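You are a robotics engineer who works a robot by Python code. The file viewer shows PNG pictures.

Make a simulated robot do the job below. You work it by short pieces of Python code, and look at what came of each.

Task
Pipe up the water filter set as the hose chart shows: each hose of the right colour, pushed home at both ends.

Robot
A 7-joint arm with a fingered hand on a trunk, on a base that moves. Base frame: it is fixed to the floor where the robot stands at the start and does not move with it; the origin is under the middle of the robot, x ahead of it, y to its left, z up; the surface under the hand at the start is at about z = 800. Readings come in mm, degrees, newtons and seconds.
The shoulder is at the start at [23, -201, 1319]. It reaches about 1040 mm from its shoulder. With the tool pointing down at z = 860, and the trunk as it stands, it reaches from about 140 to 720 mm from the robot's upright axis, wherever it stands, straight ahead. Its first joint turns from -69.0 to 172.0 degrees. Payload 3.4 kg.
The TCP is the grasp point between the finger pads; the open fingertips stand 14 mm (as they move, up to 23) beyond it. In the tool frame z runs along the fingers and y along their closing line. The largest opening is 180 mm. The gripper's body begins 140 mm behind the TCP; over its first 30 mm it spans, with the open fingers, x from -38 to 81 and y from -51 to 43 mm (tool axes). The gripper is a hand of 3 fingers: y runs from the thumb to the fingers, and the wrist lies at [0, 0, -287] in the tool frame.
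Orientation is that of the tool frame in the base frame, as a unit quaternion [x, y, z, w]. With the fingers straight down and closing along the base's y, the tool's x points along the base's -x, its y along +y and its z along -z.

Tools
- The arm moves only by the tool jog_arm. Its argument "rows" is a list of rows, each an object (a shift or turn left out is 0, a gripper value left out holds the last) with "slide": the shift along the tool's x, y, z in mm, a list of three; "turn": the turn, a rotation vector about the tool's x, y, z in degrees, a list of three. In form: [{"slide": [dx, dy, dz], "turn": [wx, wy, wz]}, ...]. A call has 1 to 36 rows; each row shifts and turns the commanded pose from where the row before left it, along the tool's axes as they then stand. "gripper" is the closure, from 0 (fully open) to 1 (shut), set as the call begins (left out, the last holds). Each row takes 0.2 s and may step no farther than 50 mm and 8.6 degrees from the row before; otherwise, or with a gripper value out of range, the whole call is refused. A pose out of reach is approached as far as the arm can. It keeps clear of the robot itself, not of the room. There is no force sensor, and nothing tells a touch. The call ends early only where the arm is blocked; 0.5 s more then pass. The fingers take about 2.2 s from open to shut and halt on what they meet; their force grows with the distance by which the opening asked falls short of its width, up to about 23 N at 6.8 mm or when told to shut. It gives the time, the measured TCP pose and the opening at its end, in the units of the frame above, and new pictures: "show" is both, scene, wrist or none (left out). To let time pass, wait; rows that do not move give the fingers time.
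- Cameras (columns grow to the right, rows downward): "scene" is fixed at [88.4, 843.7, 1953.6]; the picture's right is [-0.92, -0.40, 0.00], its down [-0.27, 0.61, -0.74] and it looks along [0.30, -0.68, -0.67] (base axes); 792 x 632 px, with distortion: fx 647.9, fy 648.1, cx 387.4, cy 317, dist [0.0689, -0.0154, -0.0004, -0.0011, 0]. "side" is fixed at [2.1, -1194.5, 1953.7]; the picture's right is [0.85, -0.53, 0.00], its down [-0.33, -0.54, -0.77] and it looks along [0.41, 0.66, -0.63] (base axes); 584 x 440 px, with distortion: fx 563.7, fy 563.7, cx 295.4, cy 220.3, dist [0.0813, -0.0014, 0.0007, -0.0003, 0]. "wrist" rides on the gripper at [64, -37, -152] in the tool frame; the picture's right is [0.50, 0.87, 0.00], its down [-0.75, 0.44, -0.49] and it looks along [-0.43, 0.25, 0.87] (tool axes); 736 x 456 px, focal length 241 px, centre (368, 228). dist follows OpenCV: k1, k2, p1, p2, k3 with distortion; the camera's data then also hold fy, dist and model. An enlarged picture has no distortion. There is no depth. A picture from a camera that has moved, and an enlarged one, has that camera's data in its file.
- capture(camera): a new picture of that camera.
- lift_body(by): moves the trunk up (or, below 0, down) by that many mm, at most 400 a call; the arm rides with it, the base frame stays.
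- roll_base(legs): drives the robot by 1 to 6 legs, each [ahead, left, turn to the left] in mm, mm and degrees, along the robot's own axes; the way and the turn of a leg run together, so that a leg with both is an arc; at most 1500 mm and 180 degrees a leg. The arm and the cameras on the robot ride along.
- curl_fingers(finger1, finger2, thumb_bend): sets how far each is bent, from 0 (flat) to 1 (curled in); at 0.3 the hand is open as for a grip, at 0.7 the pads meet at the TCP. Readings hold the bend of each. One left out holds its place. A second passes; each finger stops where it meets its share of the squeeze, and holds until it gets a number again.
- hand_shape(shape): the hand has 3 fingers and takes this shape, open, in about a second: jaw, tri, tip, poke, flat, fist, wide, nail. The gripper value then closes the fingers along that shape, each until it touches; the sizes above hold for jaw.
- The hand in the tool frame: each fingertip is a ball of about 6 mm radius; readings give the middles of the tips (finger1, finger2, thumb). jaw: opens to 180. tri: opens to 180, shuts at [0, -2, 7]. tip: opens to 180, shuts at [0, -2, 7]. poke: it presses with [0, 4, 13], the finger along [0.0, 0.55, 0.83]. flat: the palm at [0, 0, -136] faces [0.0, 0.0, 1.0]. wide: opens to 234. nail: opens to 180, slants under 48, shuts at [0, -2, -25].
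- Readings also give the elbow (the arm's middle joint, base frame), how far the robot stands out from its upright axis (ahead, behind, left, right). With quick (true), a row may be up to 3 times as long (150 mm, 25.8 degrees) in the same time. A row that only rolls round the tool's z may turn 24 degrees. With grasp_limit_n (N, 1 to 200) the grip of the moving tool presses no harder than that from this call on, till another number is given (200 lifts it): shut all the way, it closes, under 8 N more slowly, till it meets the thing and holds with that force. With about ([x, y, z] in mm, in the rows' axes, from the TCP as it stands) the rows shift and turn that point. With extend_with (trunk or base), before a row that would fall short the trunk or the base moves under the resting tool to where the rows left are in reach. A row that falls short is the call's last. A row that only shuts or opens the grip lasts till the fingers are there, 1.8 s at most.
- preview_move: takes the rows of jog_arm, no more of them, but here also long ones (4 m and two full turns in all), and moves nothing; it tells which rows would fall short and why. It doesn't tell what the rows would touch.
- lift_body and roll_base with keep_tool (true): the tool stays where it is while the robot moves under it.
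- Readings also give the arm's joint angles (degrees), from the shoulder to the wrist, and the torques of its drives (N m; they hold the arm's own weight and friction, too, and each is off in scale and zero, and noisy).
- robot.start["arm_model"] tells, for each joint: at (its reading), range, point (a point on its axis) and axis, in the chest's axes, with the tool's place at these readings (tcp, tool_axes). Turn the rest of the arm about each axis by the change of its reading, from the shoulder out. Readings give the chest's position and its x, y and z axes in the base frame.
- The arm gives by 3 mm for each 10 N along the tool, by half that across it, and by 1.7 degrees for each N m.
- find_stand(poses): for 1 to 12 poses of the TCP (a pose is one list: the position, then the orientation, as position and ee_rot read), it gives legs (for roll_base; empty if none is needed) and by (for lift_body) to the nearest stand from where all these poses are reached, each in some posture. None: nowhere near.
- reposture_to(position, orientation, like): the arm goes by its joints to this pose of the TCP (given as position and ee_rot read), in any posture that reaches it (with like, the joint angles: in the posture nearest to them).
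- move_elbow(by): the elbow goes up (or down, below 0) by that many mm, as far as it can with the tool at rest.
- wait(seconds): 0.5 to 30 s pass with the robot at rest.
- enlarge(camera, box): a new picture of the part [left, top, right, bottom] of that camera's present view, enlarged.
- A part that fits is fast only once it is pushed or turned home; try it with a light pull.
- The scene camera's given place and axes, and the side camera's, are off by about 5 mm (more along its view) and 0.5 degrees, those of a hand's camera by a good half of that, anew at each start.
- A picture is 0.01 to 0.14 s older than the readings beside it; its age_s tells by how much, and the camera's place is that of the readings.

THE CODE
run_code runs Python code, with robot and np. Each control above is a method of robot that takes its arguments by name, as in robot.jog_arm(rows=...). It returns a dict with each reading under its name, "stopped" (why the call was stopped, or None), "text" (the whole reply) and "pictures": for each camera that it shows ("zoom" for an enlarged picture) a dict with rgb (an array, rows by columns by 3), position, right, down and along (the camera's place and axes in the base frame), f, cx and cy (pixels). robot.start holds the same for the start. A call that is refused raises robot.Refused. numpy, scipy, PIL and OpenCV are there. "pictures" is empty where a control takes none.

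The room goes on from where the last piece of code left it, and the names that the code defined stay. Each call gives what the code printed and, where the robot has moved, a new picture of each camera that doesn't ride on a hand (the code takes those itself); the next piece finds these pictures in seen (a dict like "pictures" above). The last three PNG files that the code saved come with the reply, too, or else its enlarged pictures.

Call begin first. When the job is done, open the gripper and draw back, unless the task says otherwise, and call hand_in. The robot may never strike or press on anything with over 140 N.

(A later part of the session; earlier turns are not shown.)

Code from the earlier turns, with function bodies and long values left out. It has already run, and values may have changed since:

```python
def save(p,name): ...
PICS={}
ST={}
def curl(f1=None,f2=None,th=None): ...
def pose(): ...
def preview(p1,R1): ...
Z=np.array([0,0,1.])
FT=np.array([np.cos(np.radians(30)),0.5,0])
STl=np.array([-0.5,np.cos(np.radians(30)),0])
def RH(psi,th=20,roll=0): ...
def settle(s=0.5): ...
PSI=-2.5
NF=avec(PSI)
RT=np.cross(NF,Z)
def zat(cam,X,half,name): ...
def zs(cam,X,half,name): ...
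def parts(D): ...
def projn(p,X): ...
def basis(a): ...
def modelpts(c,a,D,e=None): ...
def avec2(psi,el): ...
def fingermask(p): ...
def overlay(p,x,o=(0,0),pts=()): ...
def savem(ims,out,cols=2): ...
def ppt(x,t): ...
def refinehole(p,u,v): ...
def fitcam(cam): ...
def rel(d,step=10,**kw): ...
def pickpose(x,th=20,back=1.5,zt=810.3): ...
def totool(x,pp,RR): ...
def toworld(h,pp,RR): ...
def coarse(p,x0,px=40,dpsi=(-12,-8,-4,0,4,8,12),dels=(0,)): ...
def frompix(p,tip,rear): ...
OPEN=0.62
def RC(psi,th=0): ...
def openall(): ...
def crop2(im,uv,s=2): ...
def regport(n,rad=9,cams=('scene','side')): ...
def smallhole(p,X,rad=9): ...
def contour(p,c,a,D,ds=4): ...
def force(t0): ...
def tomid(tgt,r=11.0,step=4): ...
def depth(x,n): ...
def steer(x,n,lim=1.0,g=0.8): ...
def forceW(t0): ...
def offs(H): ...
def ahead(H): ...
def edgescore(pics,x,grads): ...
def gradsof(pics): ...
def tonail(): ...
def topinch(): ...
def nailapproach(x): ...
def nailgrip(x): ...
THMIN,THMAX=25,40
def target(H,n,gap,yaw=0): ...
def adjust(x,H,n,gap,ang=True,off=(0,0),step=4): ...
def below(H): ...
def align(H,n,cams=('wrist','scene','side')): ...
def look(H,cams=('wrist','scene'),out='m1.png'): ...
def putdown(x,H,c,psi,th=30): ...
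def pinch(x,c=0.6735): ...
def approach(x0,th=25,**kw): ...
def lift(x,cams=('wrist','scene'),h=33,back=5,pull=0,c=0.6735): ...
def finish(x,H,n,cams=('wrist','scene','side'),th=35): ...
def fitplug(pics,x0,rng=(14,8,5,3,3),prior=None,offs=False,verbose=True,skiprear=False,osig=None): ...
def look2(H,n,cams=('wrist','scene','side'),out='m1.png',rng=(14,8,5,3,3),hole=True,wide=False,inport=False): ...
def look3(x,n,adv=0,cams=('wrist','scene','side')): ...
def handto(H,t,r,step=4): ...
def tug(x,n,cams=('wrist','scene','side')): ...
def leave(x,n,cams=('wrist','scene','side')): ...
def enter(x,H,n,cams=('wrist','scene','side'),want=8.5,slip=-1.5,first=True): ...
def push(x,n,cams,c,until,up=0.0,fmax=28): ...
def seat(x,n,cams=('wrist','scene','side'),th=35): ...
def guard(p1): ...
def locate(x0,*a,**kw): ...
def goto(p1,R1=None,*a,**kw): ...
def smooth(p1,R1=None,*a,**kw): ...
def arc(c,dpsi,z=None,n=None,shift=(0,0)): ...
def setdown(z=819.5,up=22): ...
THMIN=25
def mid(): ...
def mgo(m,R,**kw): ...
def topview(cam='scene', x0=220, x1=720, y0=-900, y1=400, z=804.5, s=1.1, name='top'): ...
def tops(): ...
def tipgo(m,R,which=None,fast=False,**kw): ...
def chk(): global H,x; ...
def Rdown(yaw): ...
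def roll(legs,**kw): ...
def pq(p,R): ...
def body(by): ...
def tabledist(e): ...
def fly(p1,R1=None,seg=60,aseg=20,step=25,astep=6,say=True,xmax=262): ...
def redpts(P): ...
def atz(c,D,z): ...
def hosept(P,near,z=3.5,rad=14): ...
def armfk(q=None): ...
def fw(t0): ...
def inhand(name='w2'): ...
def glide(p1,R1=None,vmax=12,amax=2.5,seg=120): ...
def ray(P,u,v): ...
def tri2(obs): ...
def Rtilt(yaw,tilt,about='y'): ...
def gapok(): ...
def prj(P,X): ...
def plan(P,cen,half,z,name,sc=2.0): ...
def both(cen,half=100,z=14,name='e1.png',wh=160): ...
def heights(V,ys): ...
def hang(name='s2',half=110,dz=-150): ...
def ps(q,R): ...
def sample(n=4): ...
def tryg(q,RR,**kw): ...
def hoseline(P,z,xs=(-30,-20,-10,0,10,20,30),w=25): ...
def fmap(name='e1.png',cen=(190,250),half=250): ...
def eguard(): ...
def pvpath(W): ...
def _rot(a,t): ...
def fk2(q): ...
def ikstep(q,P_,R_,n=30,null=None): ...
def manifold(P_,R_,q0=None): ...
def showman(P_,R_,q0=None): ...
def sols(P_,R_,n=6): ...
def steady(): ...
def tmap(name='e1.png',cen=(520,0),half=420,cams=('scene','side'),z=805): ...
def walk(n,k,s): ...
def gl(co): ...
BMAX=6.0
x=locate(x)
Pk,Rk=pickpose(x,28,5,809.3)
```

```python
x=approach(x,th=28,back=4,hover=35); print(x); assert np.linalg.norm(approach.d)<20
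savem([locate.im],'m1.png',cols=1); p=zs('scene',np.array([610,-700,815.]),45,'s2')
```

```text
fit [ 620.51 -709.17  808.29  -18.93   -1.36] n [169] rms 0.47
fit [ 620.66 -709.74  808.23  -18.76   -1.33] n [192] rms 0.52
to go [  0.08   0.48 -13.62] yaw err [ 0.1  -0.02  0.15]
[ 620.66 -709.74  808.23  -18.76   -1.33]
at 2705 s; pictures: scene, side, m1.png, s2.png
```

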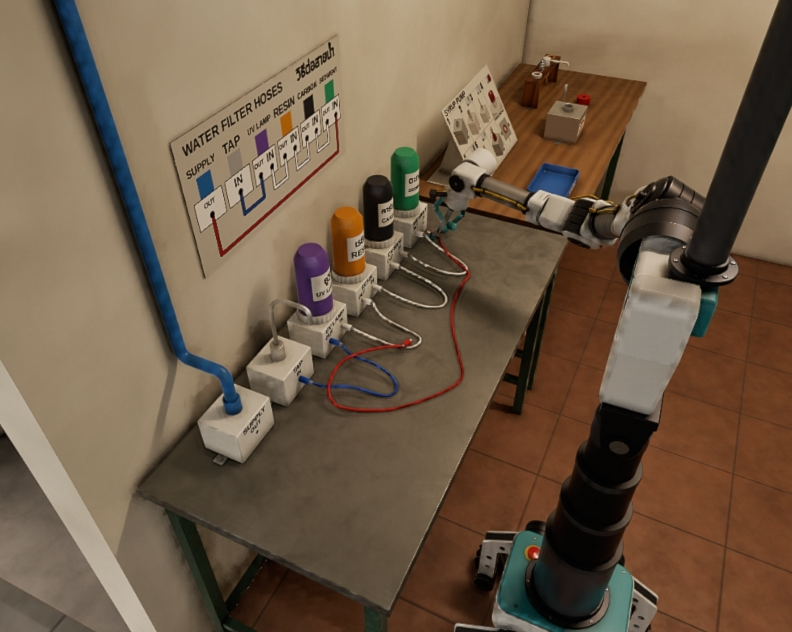

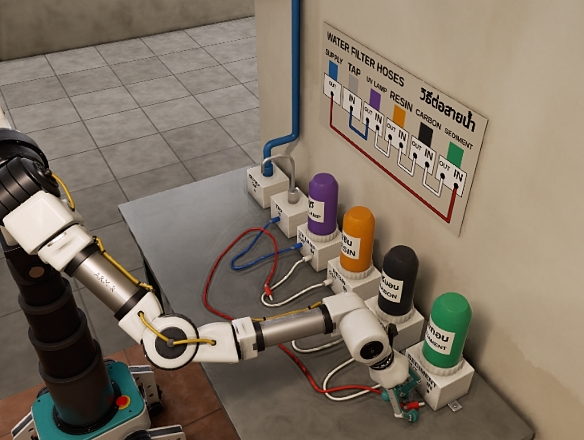

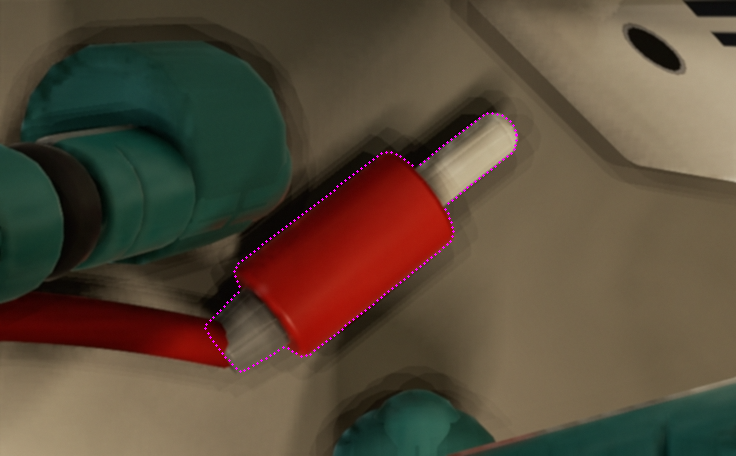

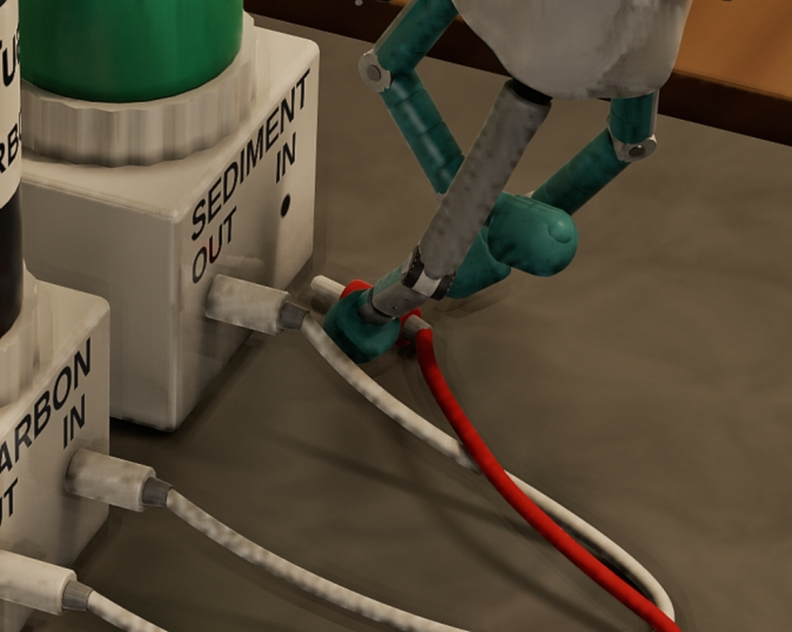

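```python
def pinch(x,c=0.6735,low=0.8,fz=-6,nmax=6):
    rel(approach.d+[0,0,3.0],step=5);curl(None,0.65,0.65);settle();t0=np.array(ST['joint torques'])
    p=zat('wrist',x[:3],62,'t');dz=pickpose(x,approach.th,0,809.3)[0][2]+0.4-low-p['tp'][2];rel([0,0,dz])
    print('pre',ST['position'],force(t0))
    curl(None,c,c);print('closed',round(dz,1),ST['position'],ST['fingertips'][1:],force(t0))
    for k in range(nmax):
        rel([0,0,-1.2]);F=force(t0);print('  down',k,ST['position'],F,ST['fingertips'][1:])
        if F[2]<fz: break
    pp,RR=pose();H=totool(x,pp,RR)
    return (-6.5*FT+7.8*Z,H[1])
H=pinch(x);H=(H[0]+4*H[1],H[1])
rel(Z*9-NF*2,step=4);x,H=look(H,out='m2.png');print(offs(H),ST['fingertips'][1:])
```

```text
pre [620.5, -709.6, 819.8] [ 1.8  1.  -2.5]
closed -3.4 [620.6, -709.5, 819.8] [[-11.1, 7.8, 7.3], [0.1, -13.3, 7.0]] [ 1.3  0.6 -1.9]
  down 0 [620.5, -709.7, 818.3] [ 0.5  0.1 -2.6] [[-11.1, 7.8, 7.3], [0.1, -13.3, 7.0]]
  down 1 [620.2, -709.9, 816.5] [-0.5 -0.6 -5.3] [[-12.3, 7.8, 8.5], [0.1, -13.1, 8.0]]
  down 2 [619.9, -709.7, 816.0] [ 0.9  1.9 -6.5] [[-10.5, 8.2, 7.6], [0.0, -12.6, 6.4]]
at [ 619.04 -707.95  812.59] | yaw -18.7 pitch -1.6 | hand f-4.7 s-1.9 z10.0 y3 t30 | ax0.0 sc20 n149
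below 0.8 ahead 4.3 [[-11.9, 3.7, 6.4], [-0.1, -15.0, 8.0]]
at 2714 s; pictures: scene, side, m2.png
```

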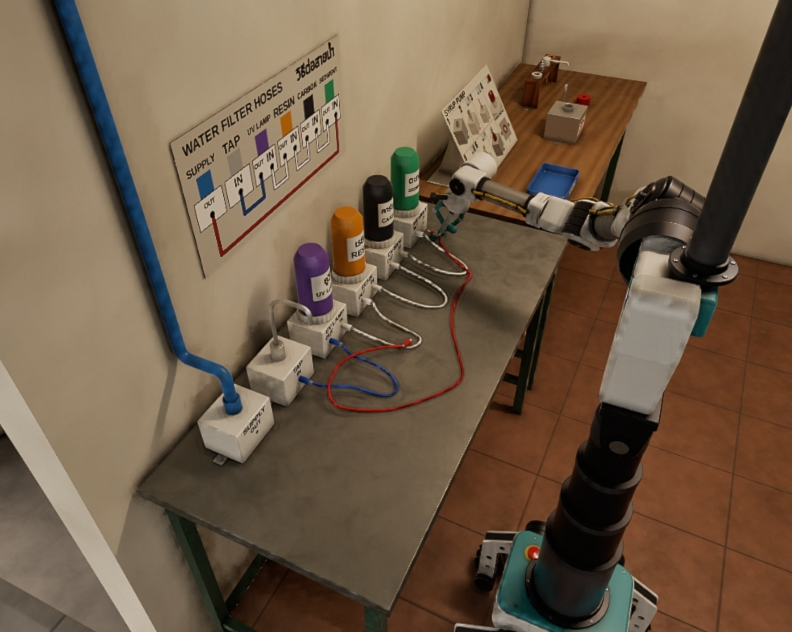

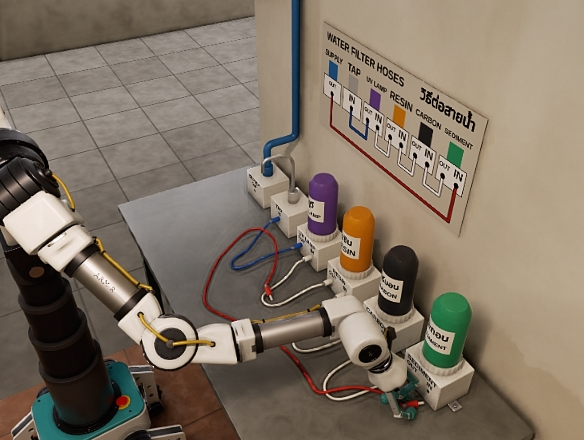

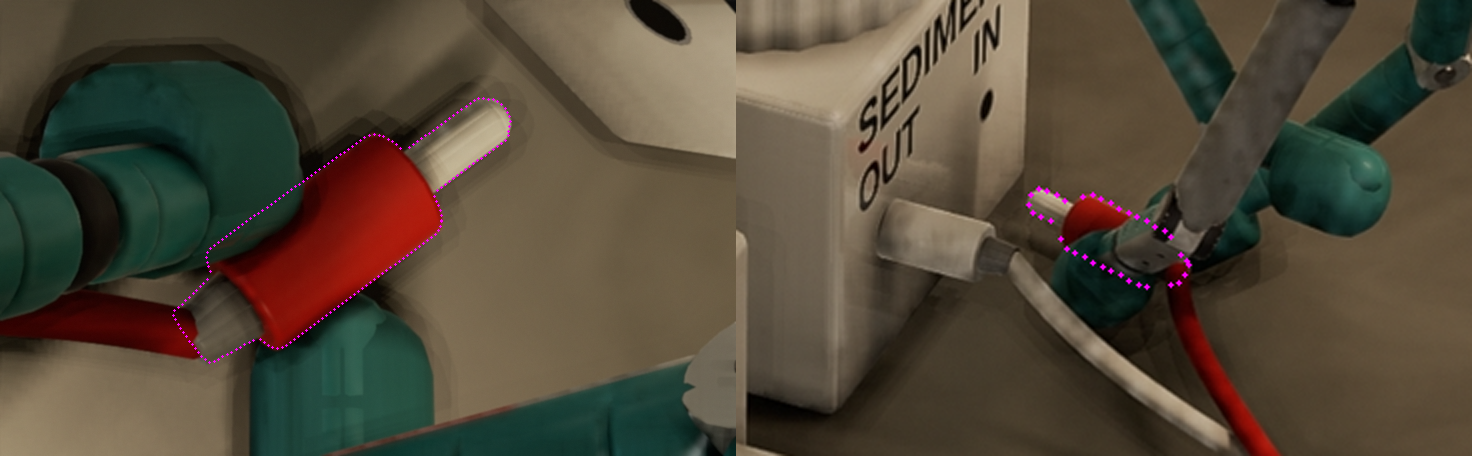

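```python
rel(Z*26-NF*6,step=4);x,H=look(H,out='m2.png');print(offs(H),ST['fingertips'][1:])
if below(H)<3.5 and look2.sc>7:
    x,H=align(H,'si')
```

```text
at [ 614.57 -709.45  837.39] | yaw -18.4 pitch 0.4 | hand f-5.2 s-0.7 z13.2 y2 t28 | ax0.0 sc18 n148
below 4.0 ahead 5.3 [[-11.9, 3.7, 6.4], [-0.1, -15.0, 8.0]]
at 2716 s; pictures: scene, side, m2.png
```

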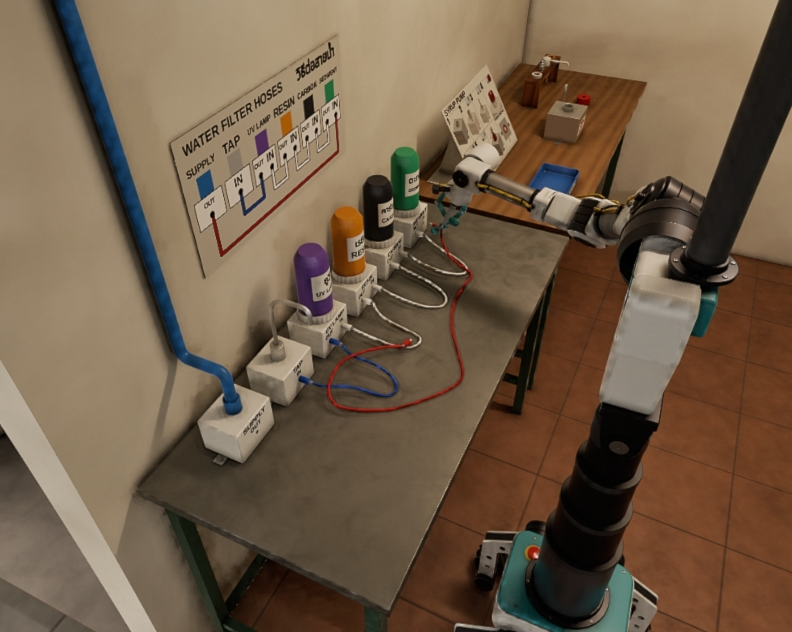

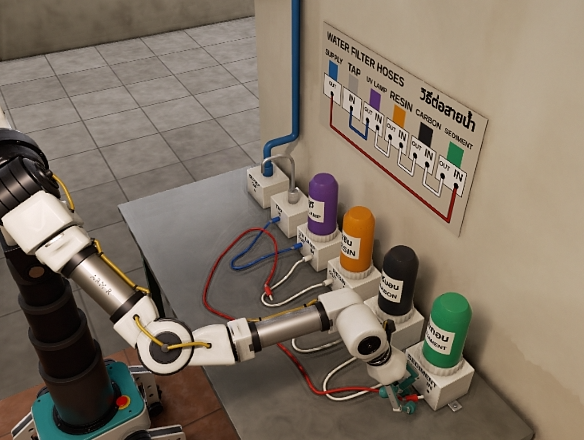

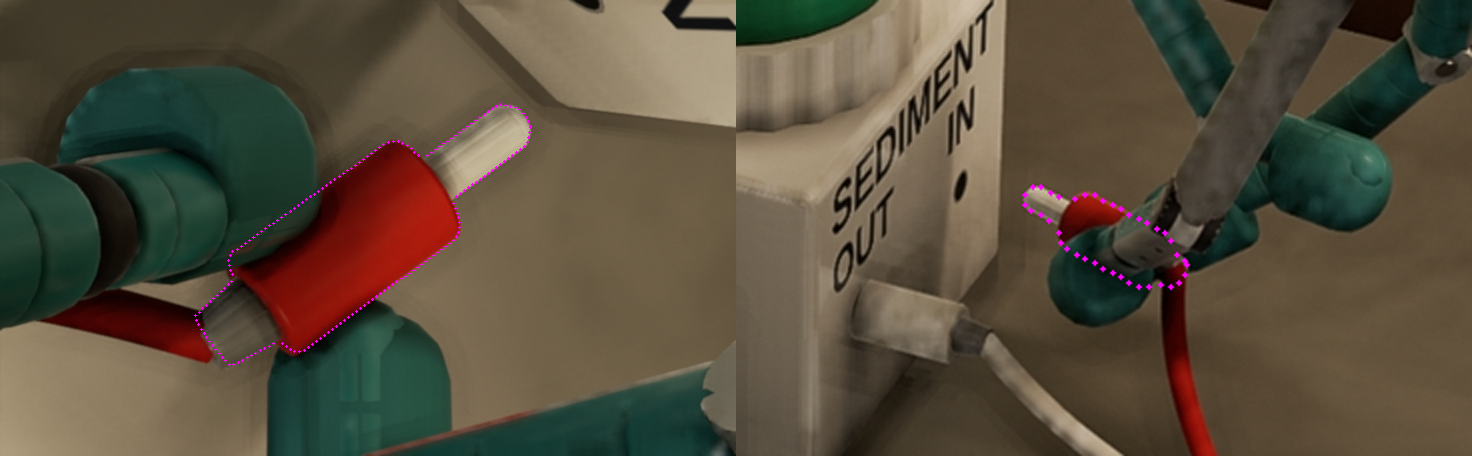

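```python
x,H=look2(H,'si',out='m1.png');print(offs(H),ST['fingertips'][1:],ST['position'])
```

```text
in -16.7 right 5.2 up -1.4 | yaw -19.0 pitch -0.6 | hand f-5.0 s-1.5 z11.1 y3 t29 | ax0.0 sc25 n143 hole
below 2.0 ahead 4.6 [[-11.9, 3.7, 6.4], [-0.1, -15.0, 8.0]] [612.4, -709.1, 851.6]
at 2716 s; pictures: m1.png
```

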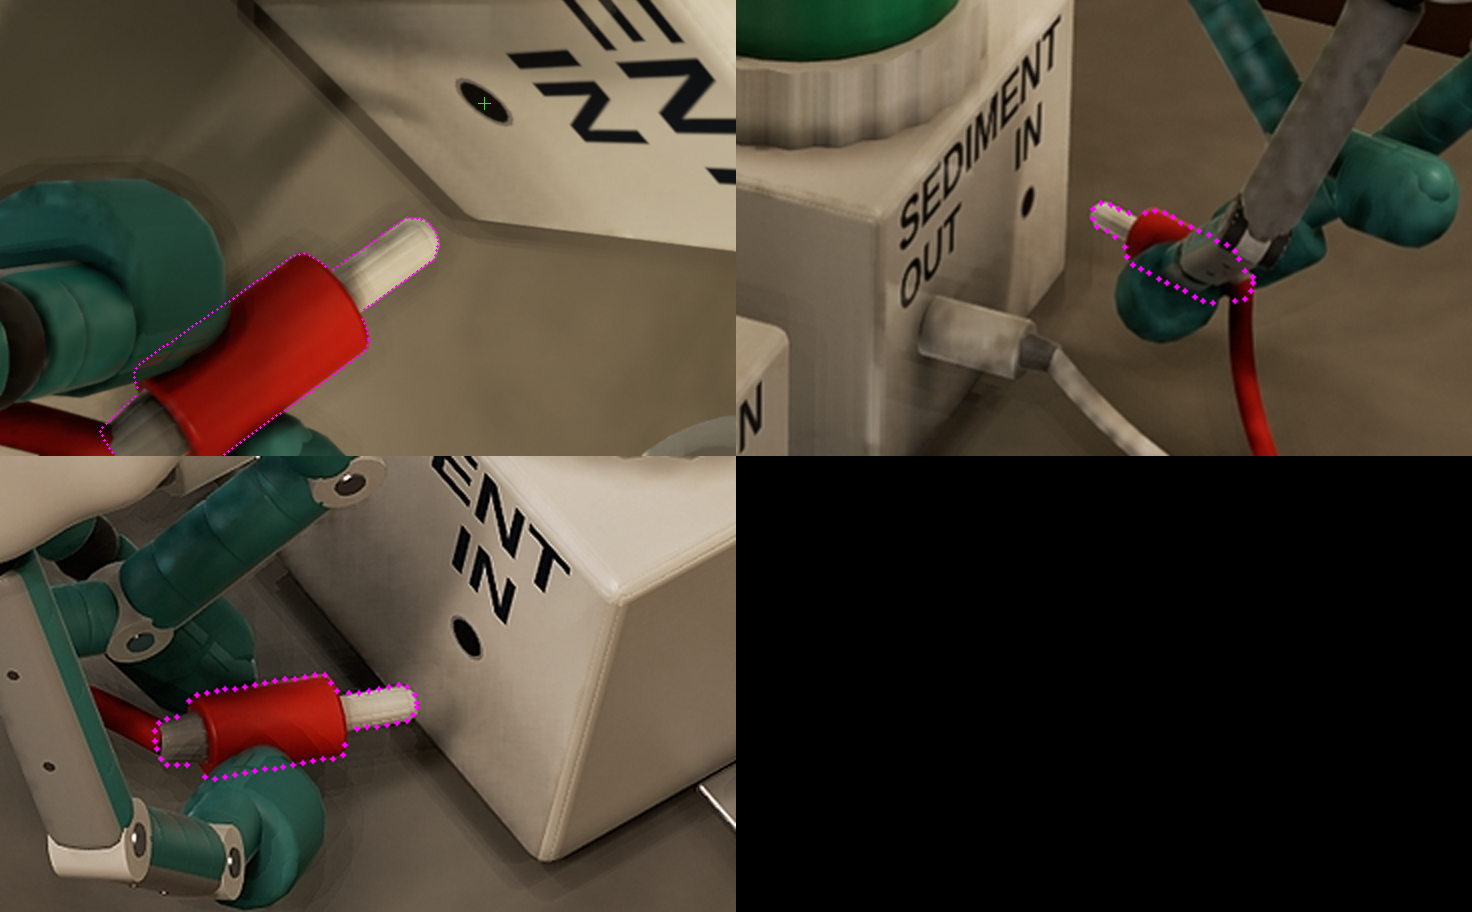

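```python
x,H=align(H,'si')
```

```text
in -16.5 right 0.1 up 0.0 | yaw -0.6 pitch 0.3 | hand f-5.1 s-1.6 z10.9 y3 t28 | ax0.0 sc26 n153 hole
in -5.8 right -0.6 up -0.9 | yaw -0.5 pitch -0.3 | hand f-5.2 s-1.8 z10.8 y4 t28 | ax0.0 sc23 n149 hole
in -5.2 right 1.0 up -0.0 | yaw -0.8 pitch 0.1 | hand f-5.3 s-1.7 z10.9 y5 t28 | ax0.0 sc22 n151 hole
in -6.7 right -0.2 up 0.3 | yaw -0.5 pitch -0.3 | hand f-5.3 s-1.8 z10.6 y4 t28 | ax0.0 sc22 n152 hole
below 1.4 ahead 4.3
at 2722 s; pictures: scene, side, m1.png
```

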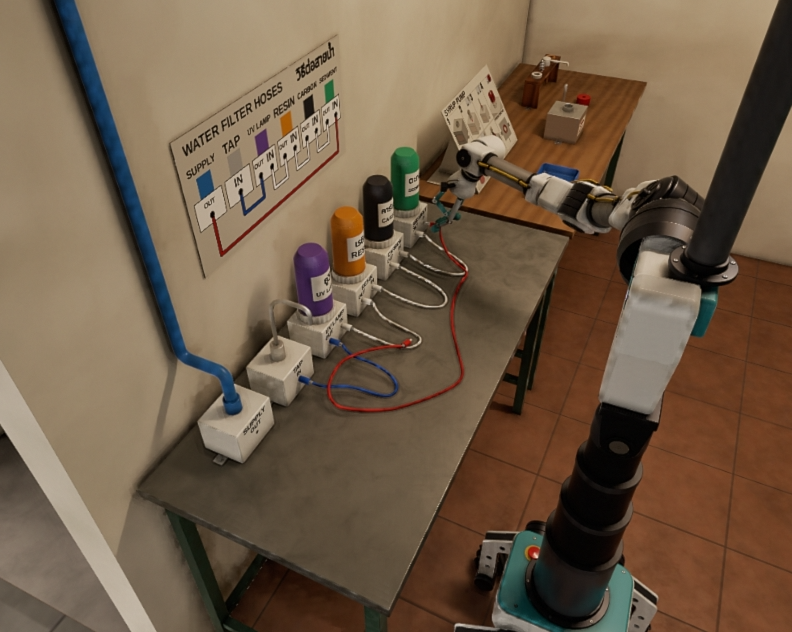

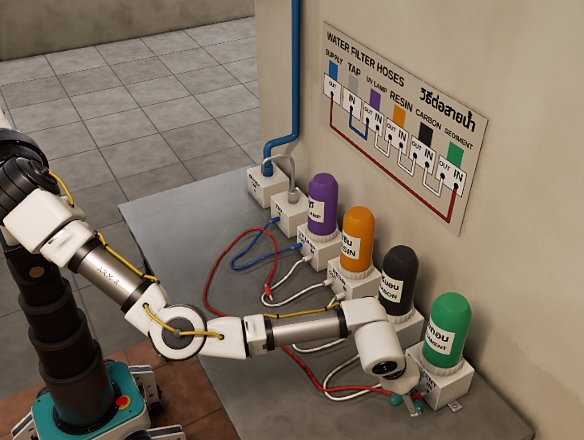

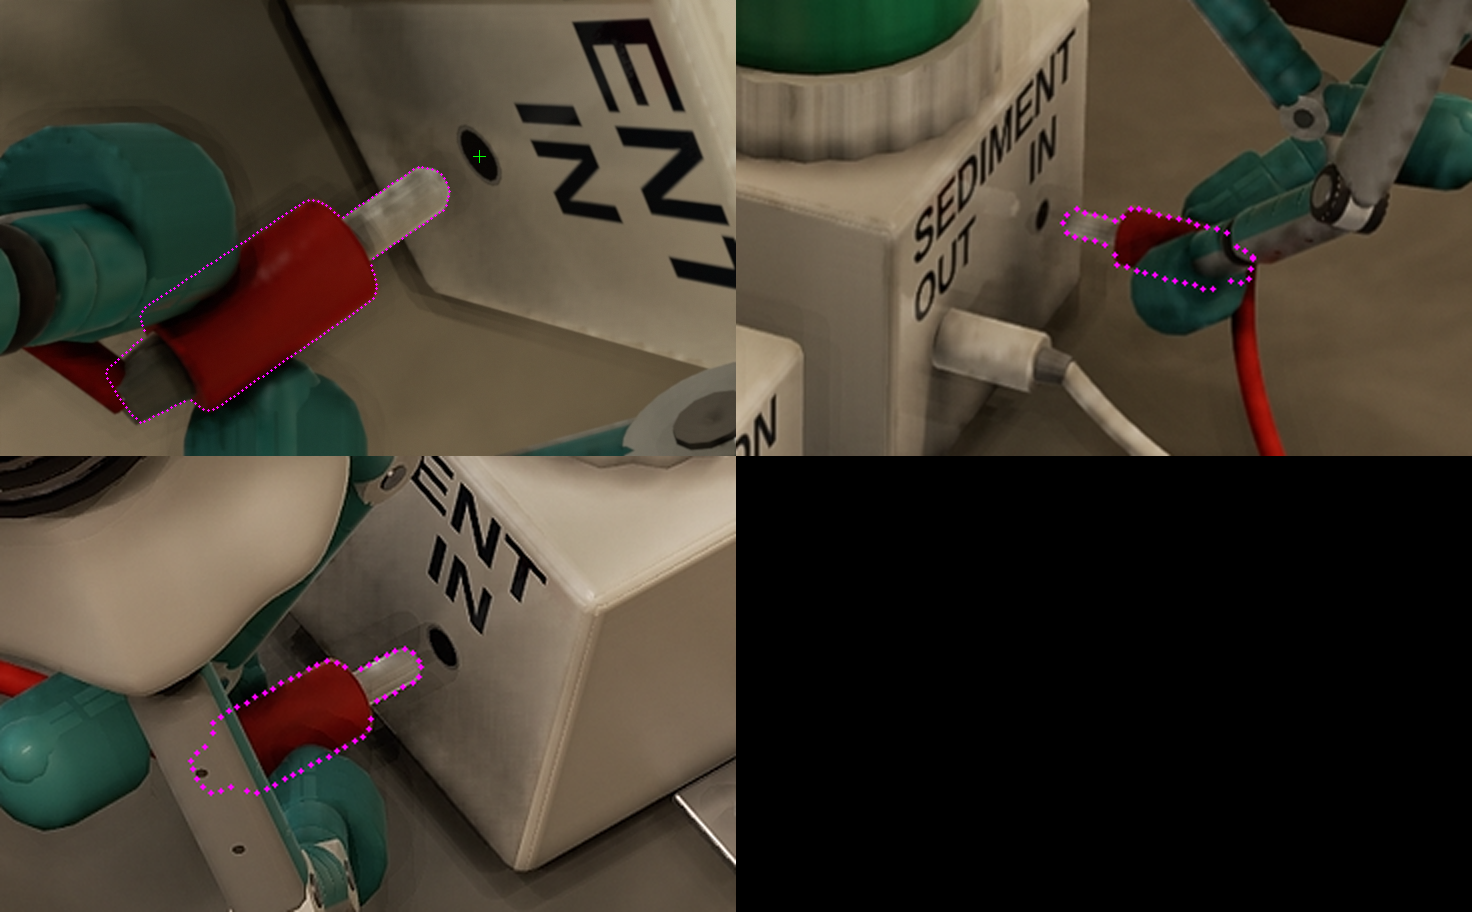

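```python
x,H,ok=enter(x,H,'si');print(ok)
```

```text
in 3.6 right 0.2 up -0.3 | yaw -1.0 pitch 0.2 | hand f-5.4 s-1.9 z10.7 y5 t28 | ax0.0 sc19 n125
  F [ 1.8  0.5 -2.6] below 1.6 ahead 4.2
in 4.3 right -0.1 up -0.2 | yaw -0.8 pitch 0.6 | hand f-6.2 s-2.4 z10.8 y5 t27 | ax0.0 sc20 n123
  F [ 4.1  0.6 -2.4] below 2.0 ahead 4.1
in 5.5 right -0.1 up -0.1 | yaw -0.6 pitch -0.1 | hand f-6.9 s-3.0 z10.6 y4 t28 | ax0.0 sc19 n116
  F [ 5.   0.7 -2.1] below 1.6 ahead 3.4
in 6.4 right -0.1 up -0.0 | yaw 0.1 pitch 1.6 | hand f-8.3 s-3.3 z10.7 y4 t26 | ax0.0 sc22 n112
  F [ 7.2  1.3 -3.2] below 1.8 ahead 3.1
in 8.6 right 0.1 up -0.2 | yaw -1.4 pitch -0.2 | hand f-8.6 s-3.4 z10.6 y6 t28 | ax0.0 sc22 n103
  F [ 5.8  0.6 -2.8] below 1.6 ahead 2.5
True
at 2727 s; pictures: scene, side, m1.png
```

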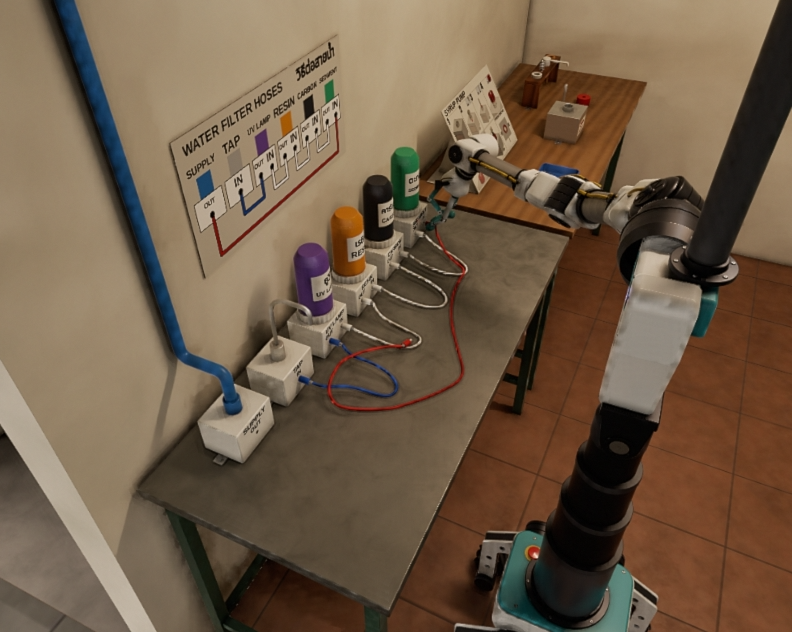

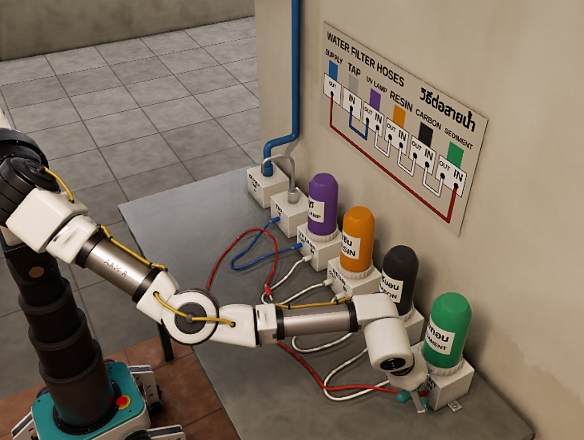

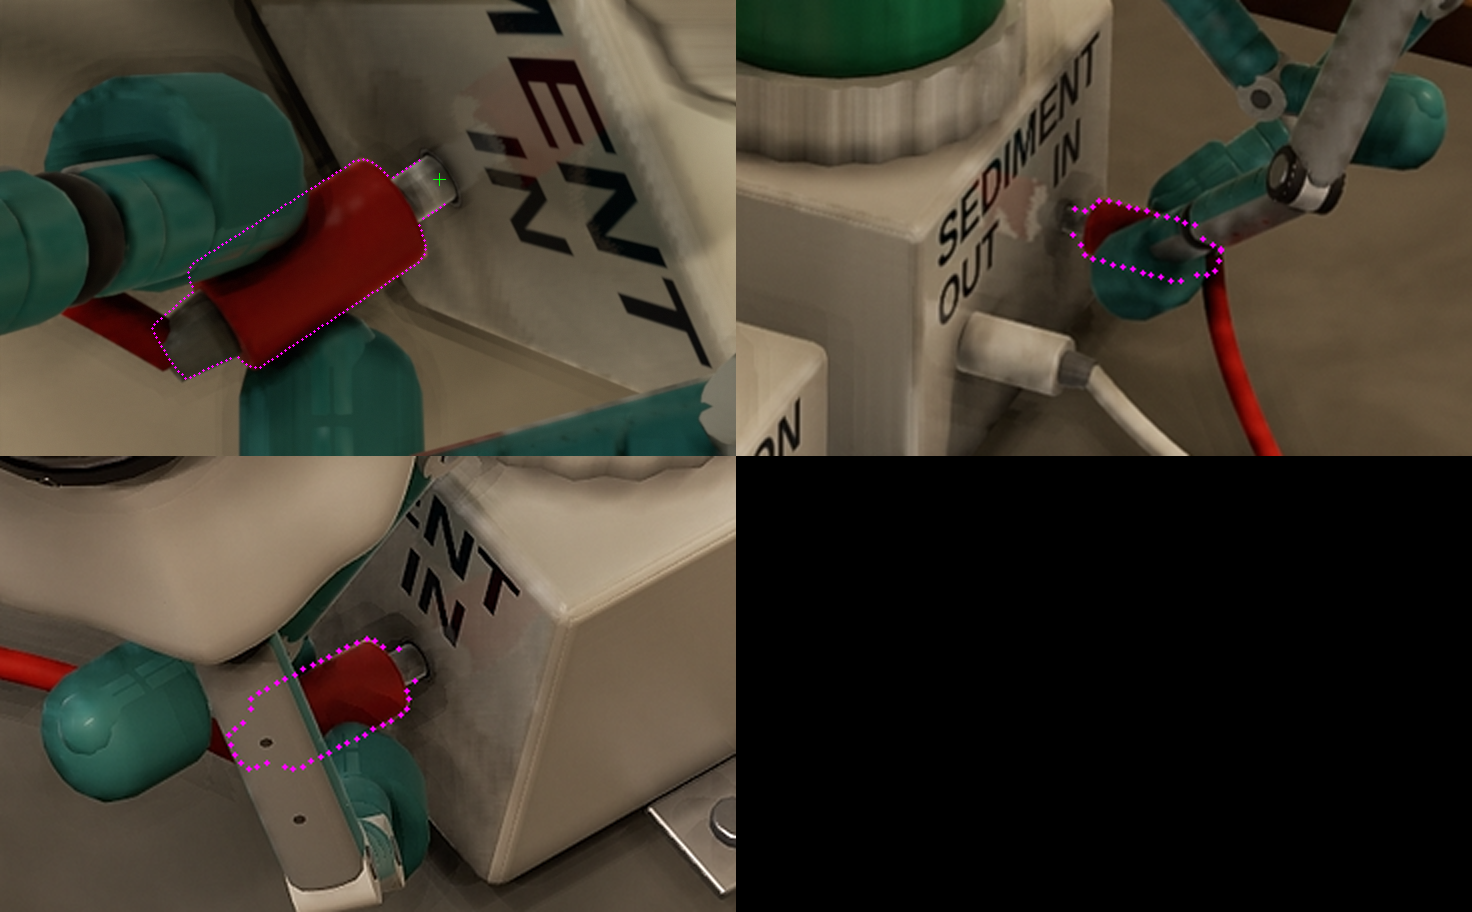

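```python
n='si';cams=('wrist','scene','side')
curl(None,0.63,0.63);settle();x,H=look3(x,n,cams=cams)
if not(look2.lost or depth(x,n)<4 or abs(x[4])>10):
    R=RH(PSI,35);tgt=ppt(x,-20);goto(tgt-R@(-5.5*FT+7*Z),R,step=5,astep=3,fix=0);settle()
    x,H=look3(x,n,cams=cams)
savem(look2.ims,'m1.png')
```

```text
in 8.9 right 0.1 up -0.1 | yaw -1.8 pitch -0.3 | hand f-10.1 s-3.4 z10.3 y6 t28 | ax0.0 sc21 n143
in 9.1 right 0.3 up -0.4 | yaw -3.0 pitch 1.2 | hand f11.5 s0.2 z20.5 y3 t34 | ax0.0 sc24 n138
at 2731 s; pictures: scene, side, m1.png
```

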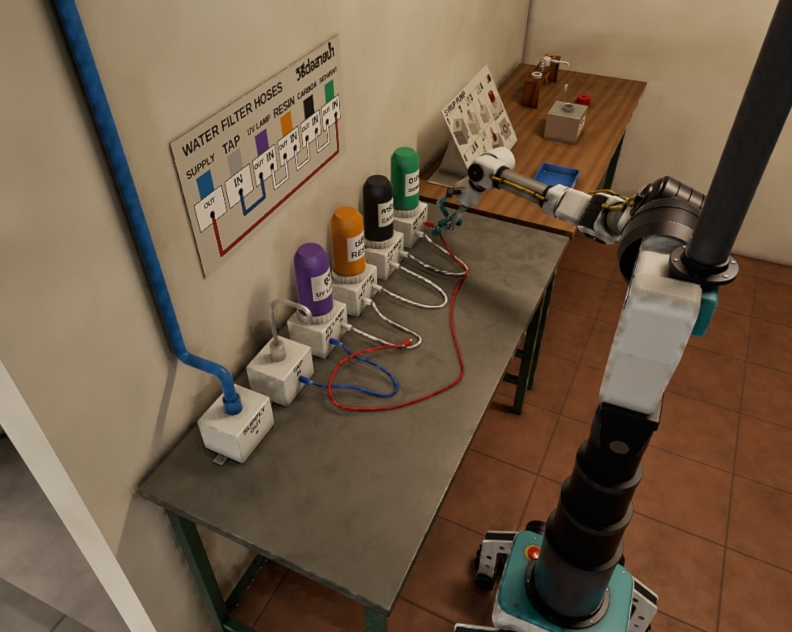

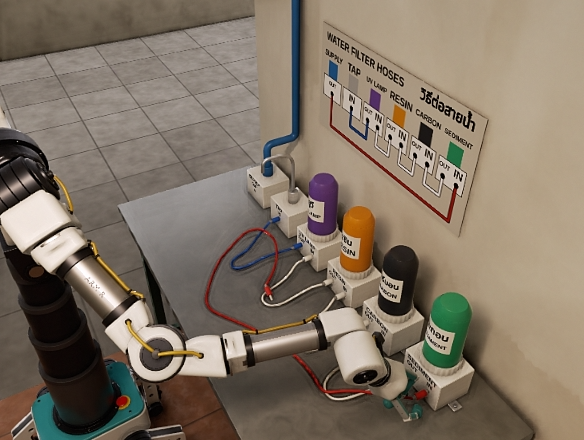

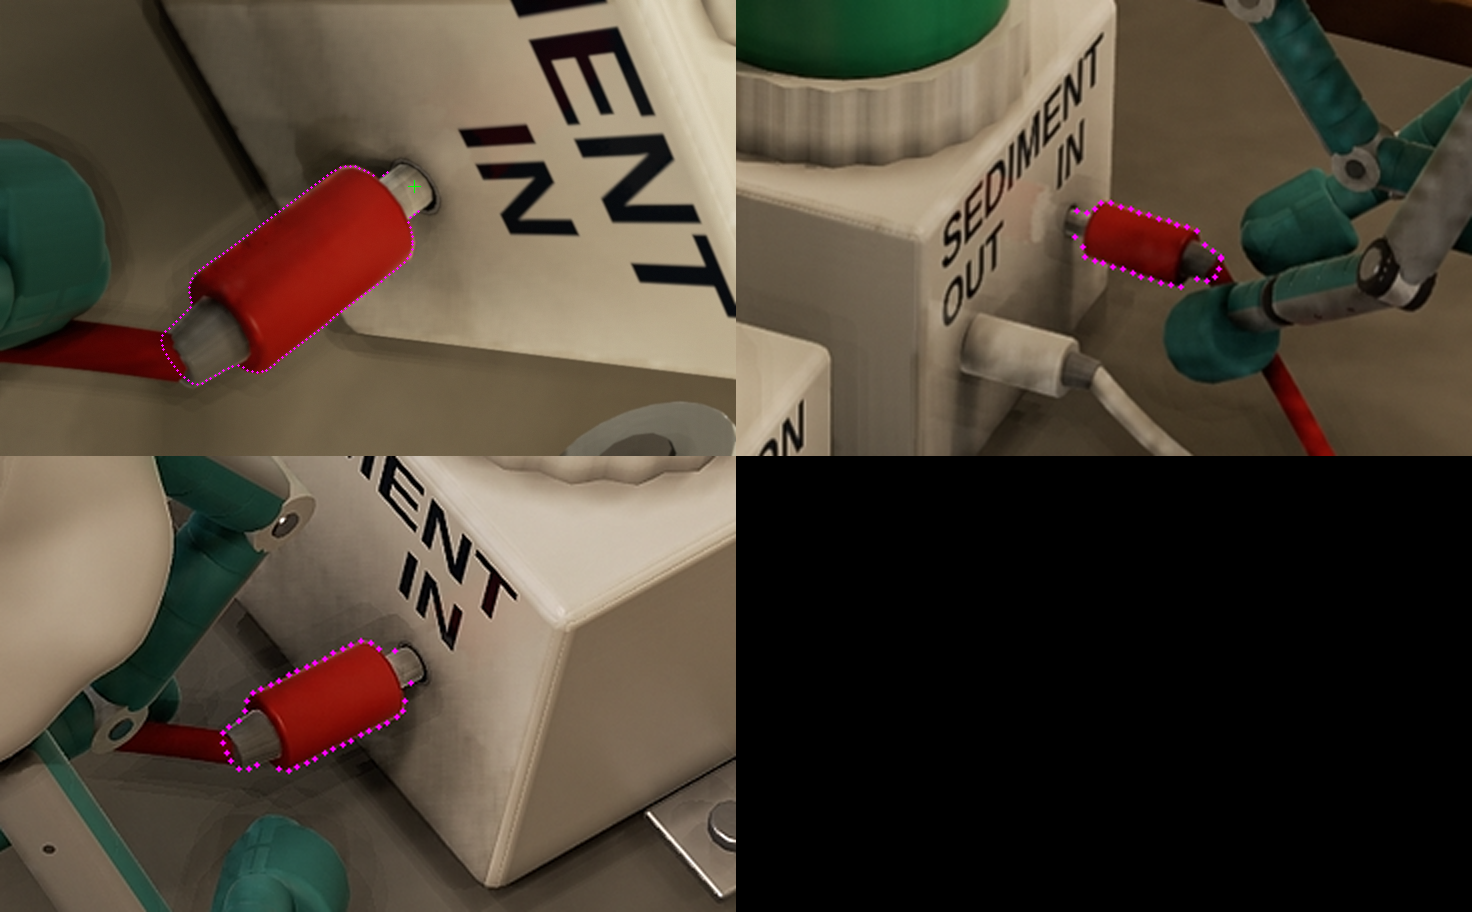

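```python
x=push(x,n,cams,0.692,15.2,up=0.8);print(depth(x,n),look2.lost)
savem(look2.ims,'m2.png')
```

```text
in 9.0 right 0.4 up -0.4 | yaw -3.1 pitch 1.2 | hand f11.5 s0.2 z20.5 y4 t34 | ax0.0 sc23 n138
in 10.1 right -0.2 up -0.3 | yaw 1.6 pitch -2.2 | hand f14.1 s3.3 z18.4 y-2 t37 | ax0.0 sc18 n123
   below -0.2 ahead 19.9 [[-7.1, 10.2, 7.1], [0.0, -5.5, 6.1]]
in 10.0 right -0.2 up -0.4 | yaw 2.1 pitch -1.9 | hand f13.1 s2.8 z17.0 y-3 t36 | ax0.0 sc17 n122
  F [ 3.1  0.1 -0.7] below -0.2 ahead 19.2 [[-7.5, 8.9, 5.4], [0.0, -5.5, 6.1]]
in 10.9 right 0.7 up -0.3 | yaw -3.1 pitch 0.6 | hand f8.1 s-0.1 z15.5 y3 t34 | ax0.0 sc18 n125
  F [-2.9 -4.2 -2.1] below -4.2 ahead 17.1 [[-12.5, 2.3, 9.9], [0.6, -15.0, 8.8]]
in 10.6 right 0.0 up -0.3 | yaw -1.5 pitch 0.5 | hand f9.5 s2.4 z16.3 y2 t34 | ax0.0 sc24 n130
10.592944085441863 False
at 2738 s; pictures: scene, side, m1.png, m2.png
```

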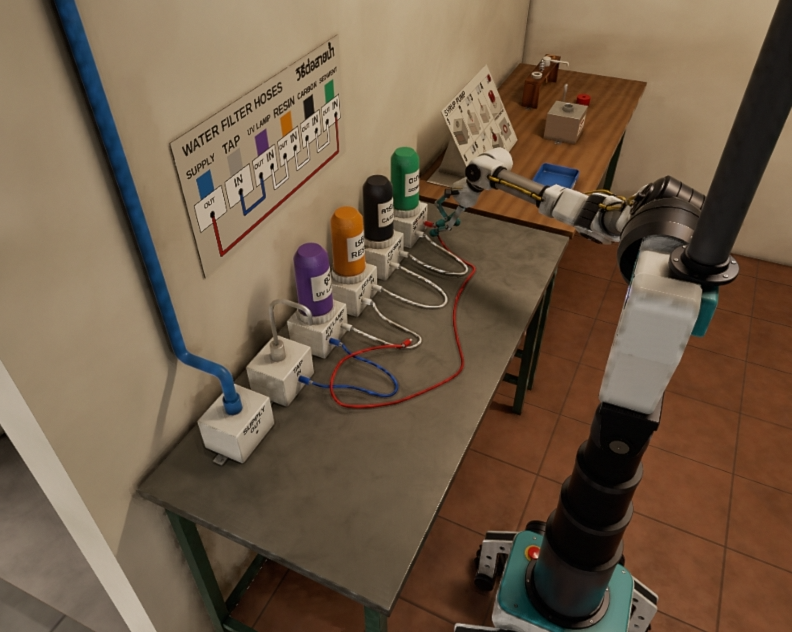

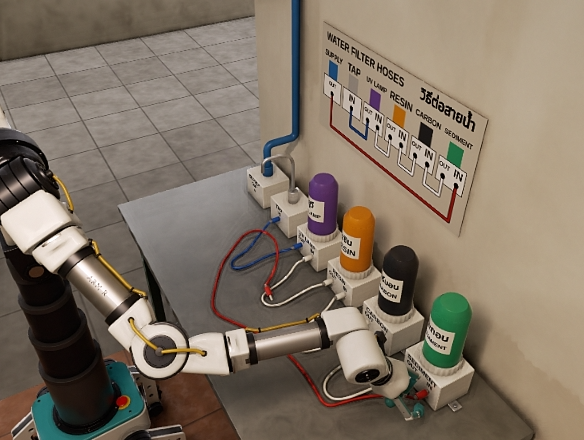

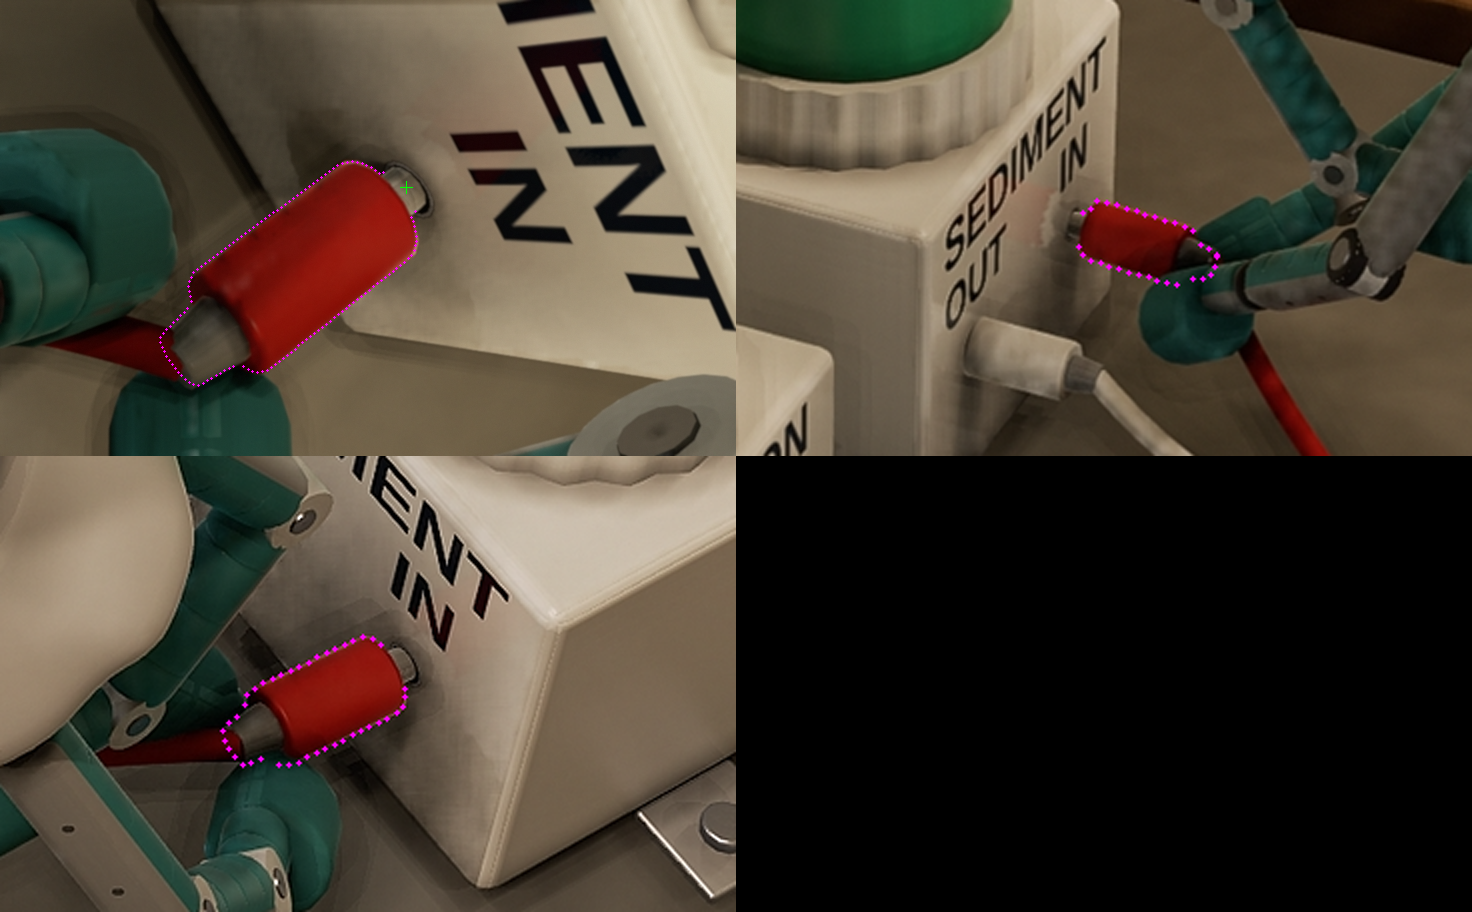

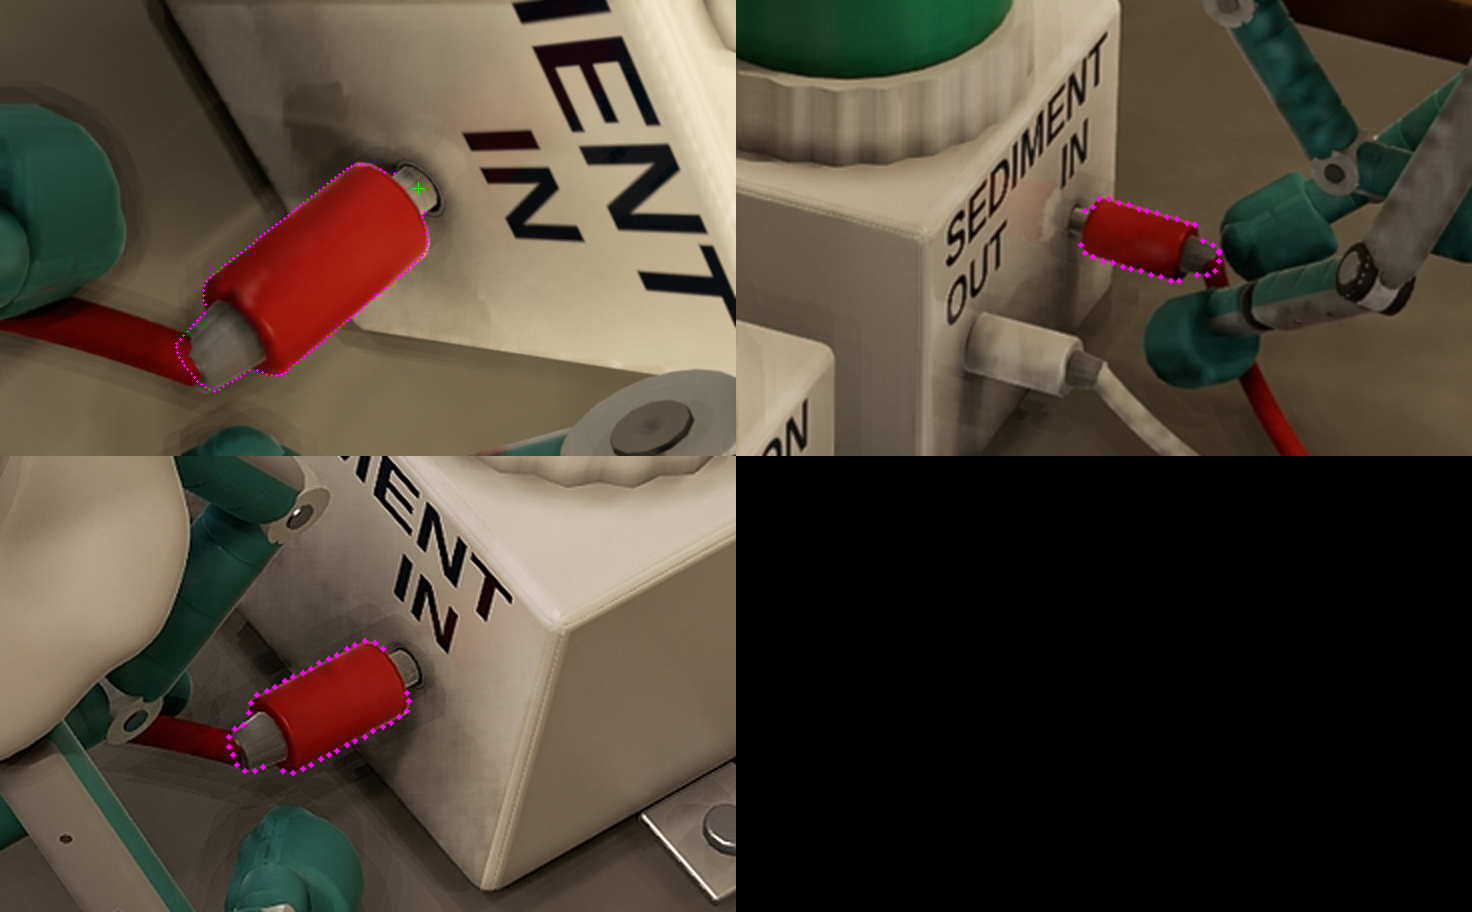

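```python
x=push(x,n,cams,0.692,15.2,up=1.8);print(depth(x,n),look2.lost)
```

```text
in 10.6 right 0.0 up -0.3 | yaw -1.5 pitch 0.5 | hand f9.5 s2.4 z16.3 y2 t34 | ax0.0 sc24 n130
in 10.6 right 0.0 up -0.5 | yaw -0.2 pitch -2.2 | hand f12.8 s1.6 z18.9 y0 t37 | ax0.0 sc17 n119
   below -1.0 ahead 19.6 [[-7.8, 6.7, 7.5], [-0.2, -6.4, 8.2]]
in 10.9 right -0.3 up -0.5 | yaw 1.4 pitch -1.7 | hand f12.4 s1.2 z18.6 y-2 t36 | ax0.0 sc17 n120
  F [ 3.9  0.5 -2.1] below -0.7 ahead 19.1 [[-7.8, 6.7, 7.5], [-0.2, -6.4, 8.2]]
in 11.7 right -0.0 up -0.7 | yaw -1.3 pitch -0.7 | hand f8.2 s-0.1 z17.0 y1 t36 | ax0.0 sc15 n114
  F [ 1.3 -0.7 -2.4] below -1.4 ahead 17.3 [[-11.3, 3.8, 8.5], [0.3, -11.5, 7.7]]
in 11.6 right -0.1 up -0.0 | yaw -0.6 pitch -0.4 | hand f8.2 s0.1 z17.1 y0 t35 | ax0.0 sc15 n108
  F [ 4.8 -0.  -1.5] below -0.6 ahead 16.8 [[-10.5, 5.5, 8.1], [0.3, -11.5, 7.7]]
in 12.0 right -0.1 up 0.2 | yaw -1.6 pitch 1.7 | hand f7.0 s-1.5 z16.1 y2 t33 | ax0.0 sc15 n109
  F [ 4.3 -1.4 -1.2] below -1.1 ahead 16.4 [[-9.8, 1.7, 8.1], [-0.3, -13.5, 8.1]]
in 12.5 right -0.2 up -0.0 | yaw 1.0 pitch -0.8 | hand f8.2 s-0.3 z15.5 y-1 t35 | ax0.0 sc15 n106
  F [12.   1.2 -0.7] below -1.4 ahead 15.8 [[-9.2, 4.6, 8.1], [-0.4, -10.0, 7.0]]
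in 15.6 right -0.0 up -0.7 | yaw 1.0 pitch -2.1 | hand f8.4 s-0.1 z15.2 y-2 t36 | ax1.0 sc12 n104
  F [11.1  1.9 -0.9] below -0.7 ahead 15.6 [[-9.2, 6.1, 7.1], [0.6, -9.1, 6.0]]
  last F [ 9.6  0.2 -0.6]
in 16.7 right -0.2 up -0.6 | yaw 0.5 pitch -1.2 | hand f6.1 s0.2 z16.7 y-1 t36 | ax0.0 sc21 n125
16.672051819986194 False
at 2751 s; pictures: scene, side, m1.png
```

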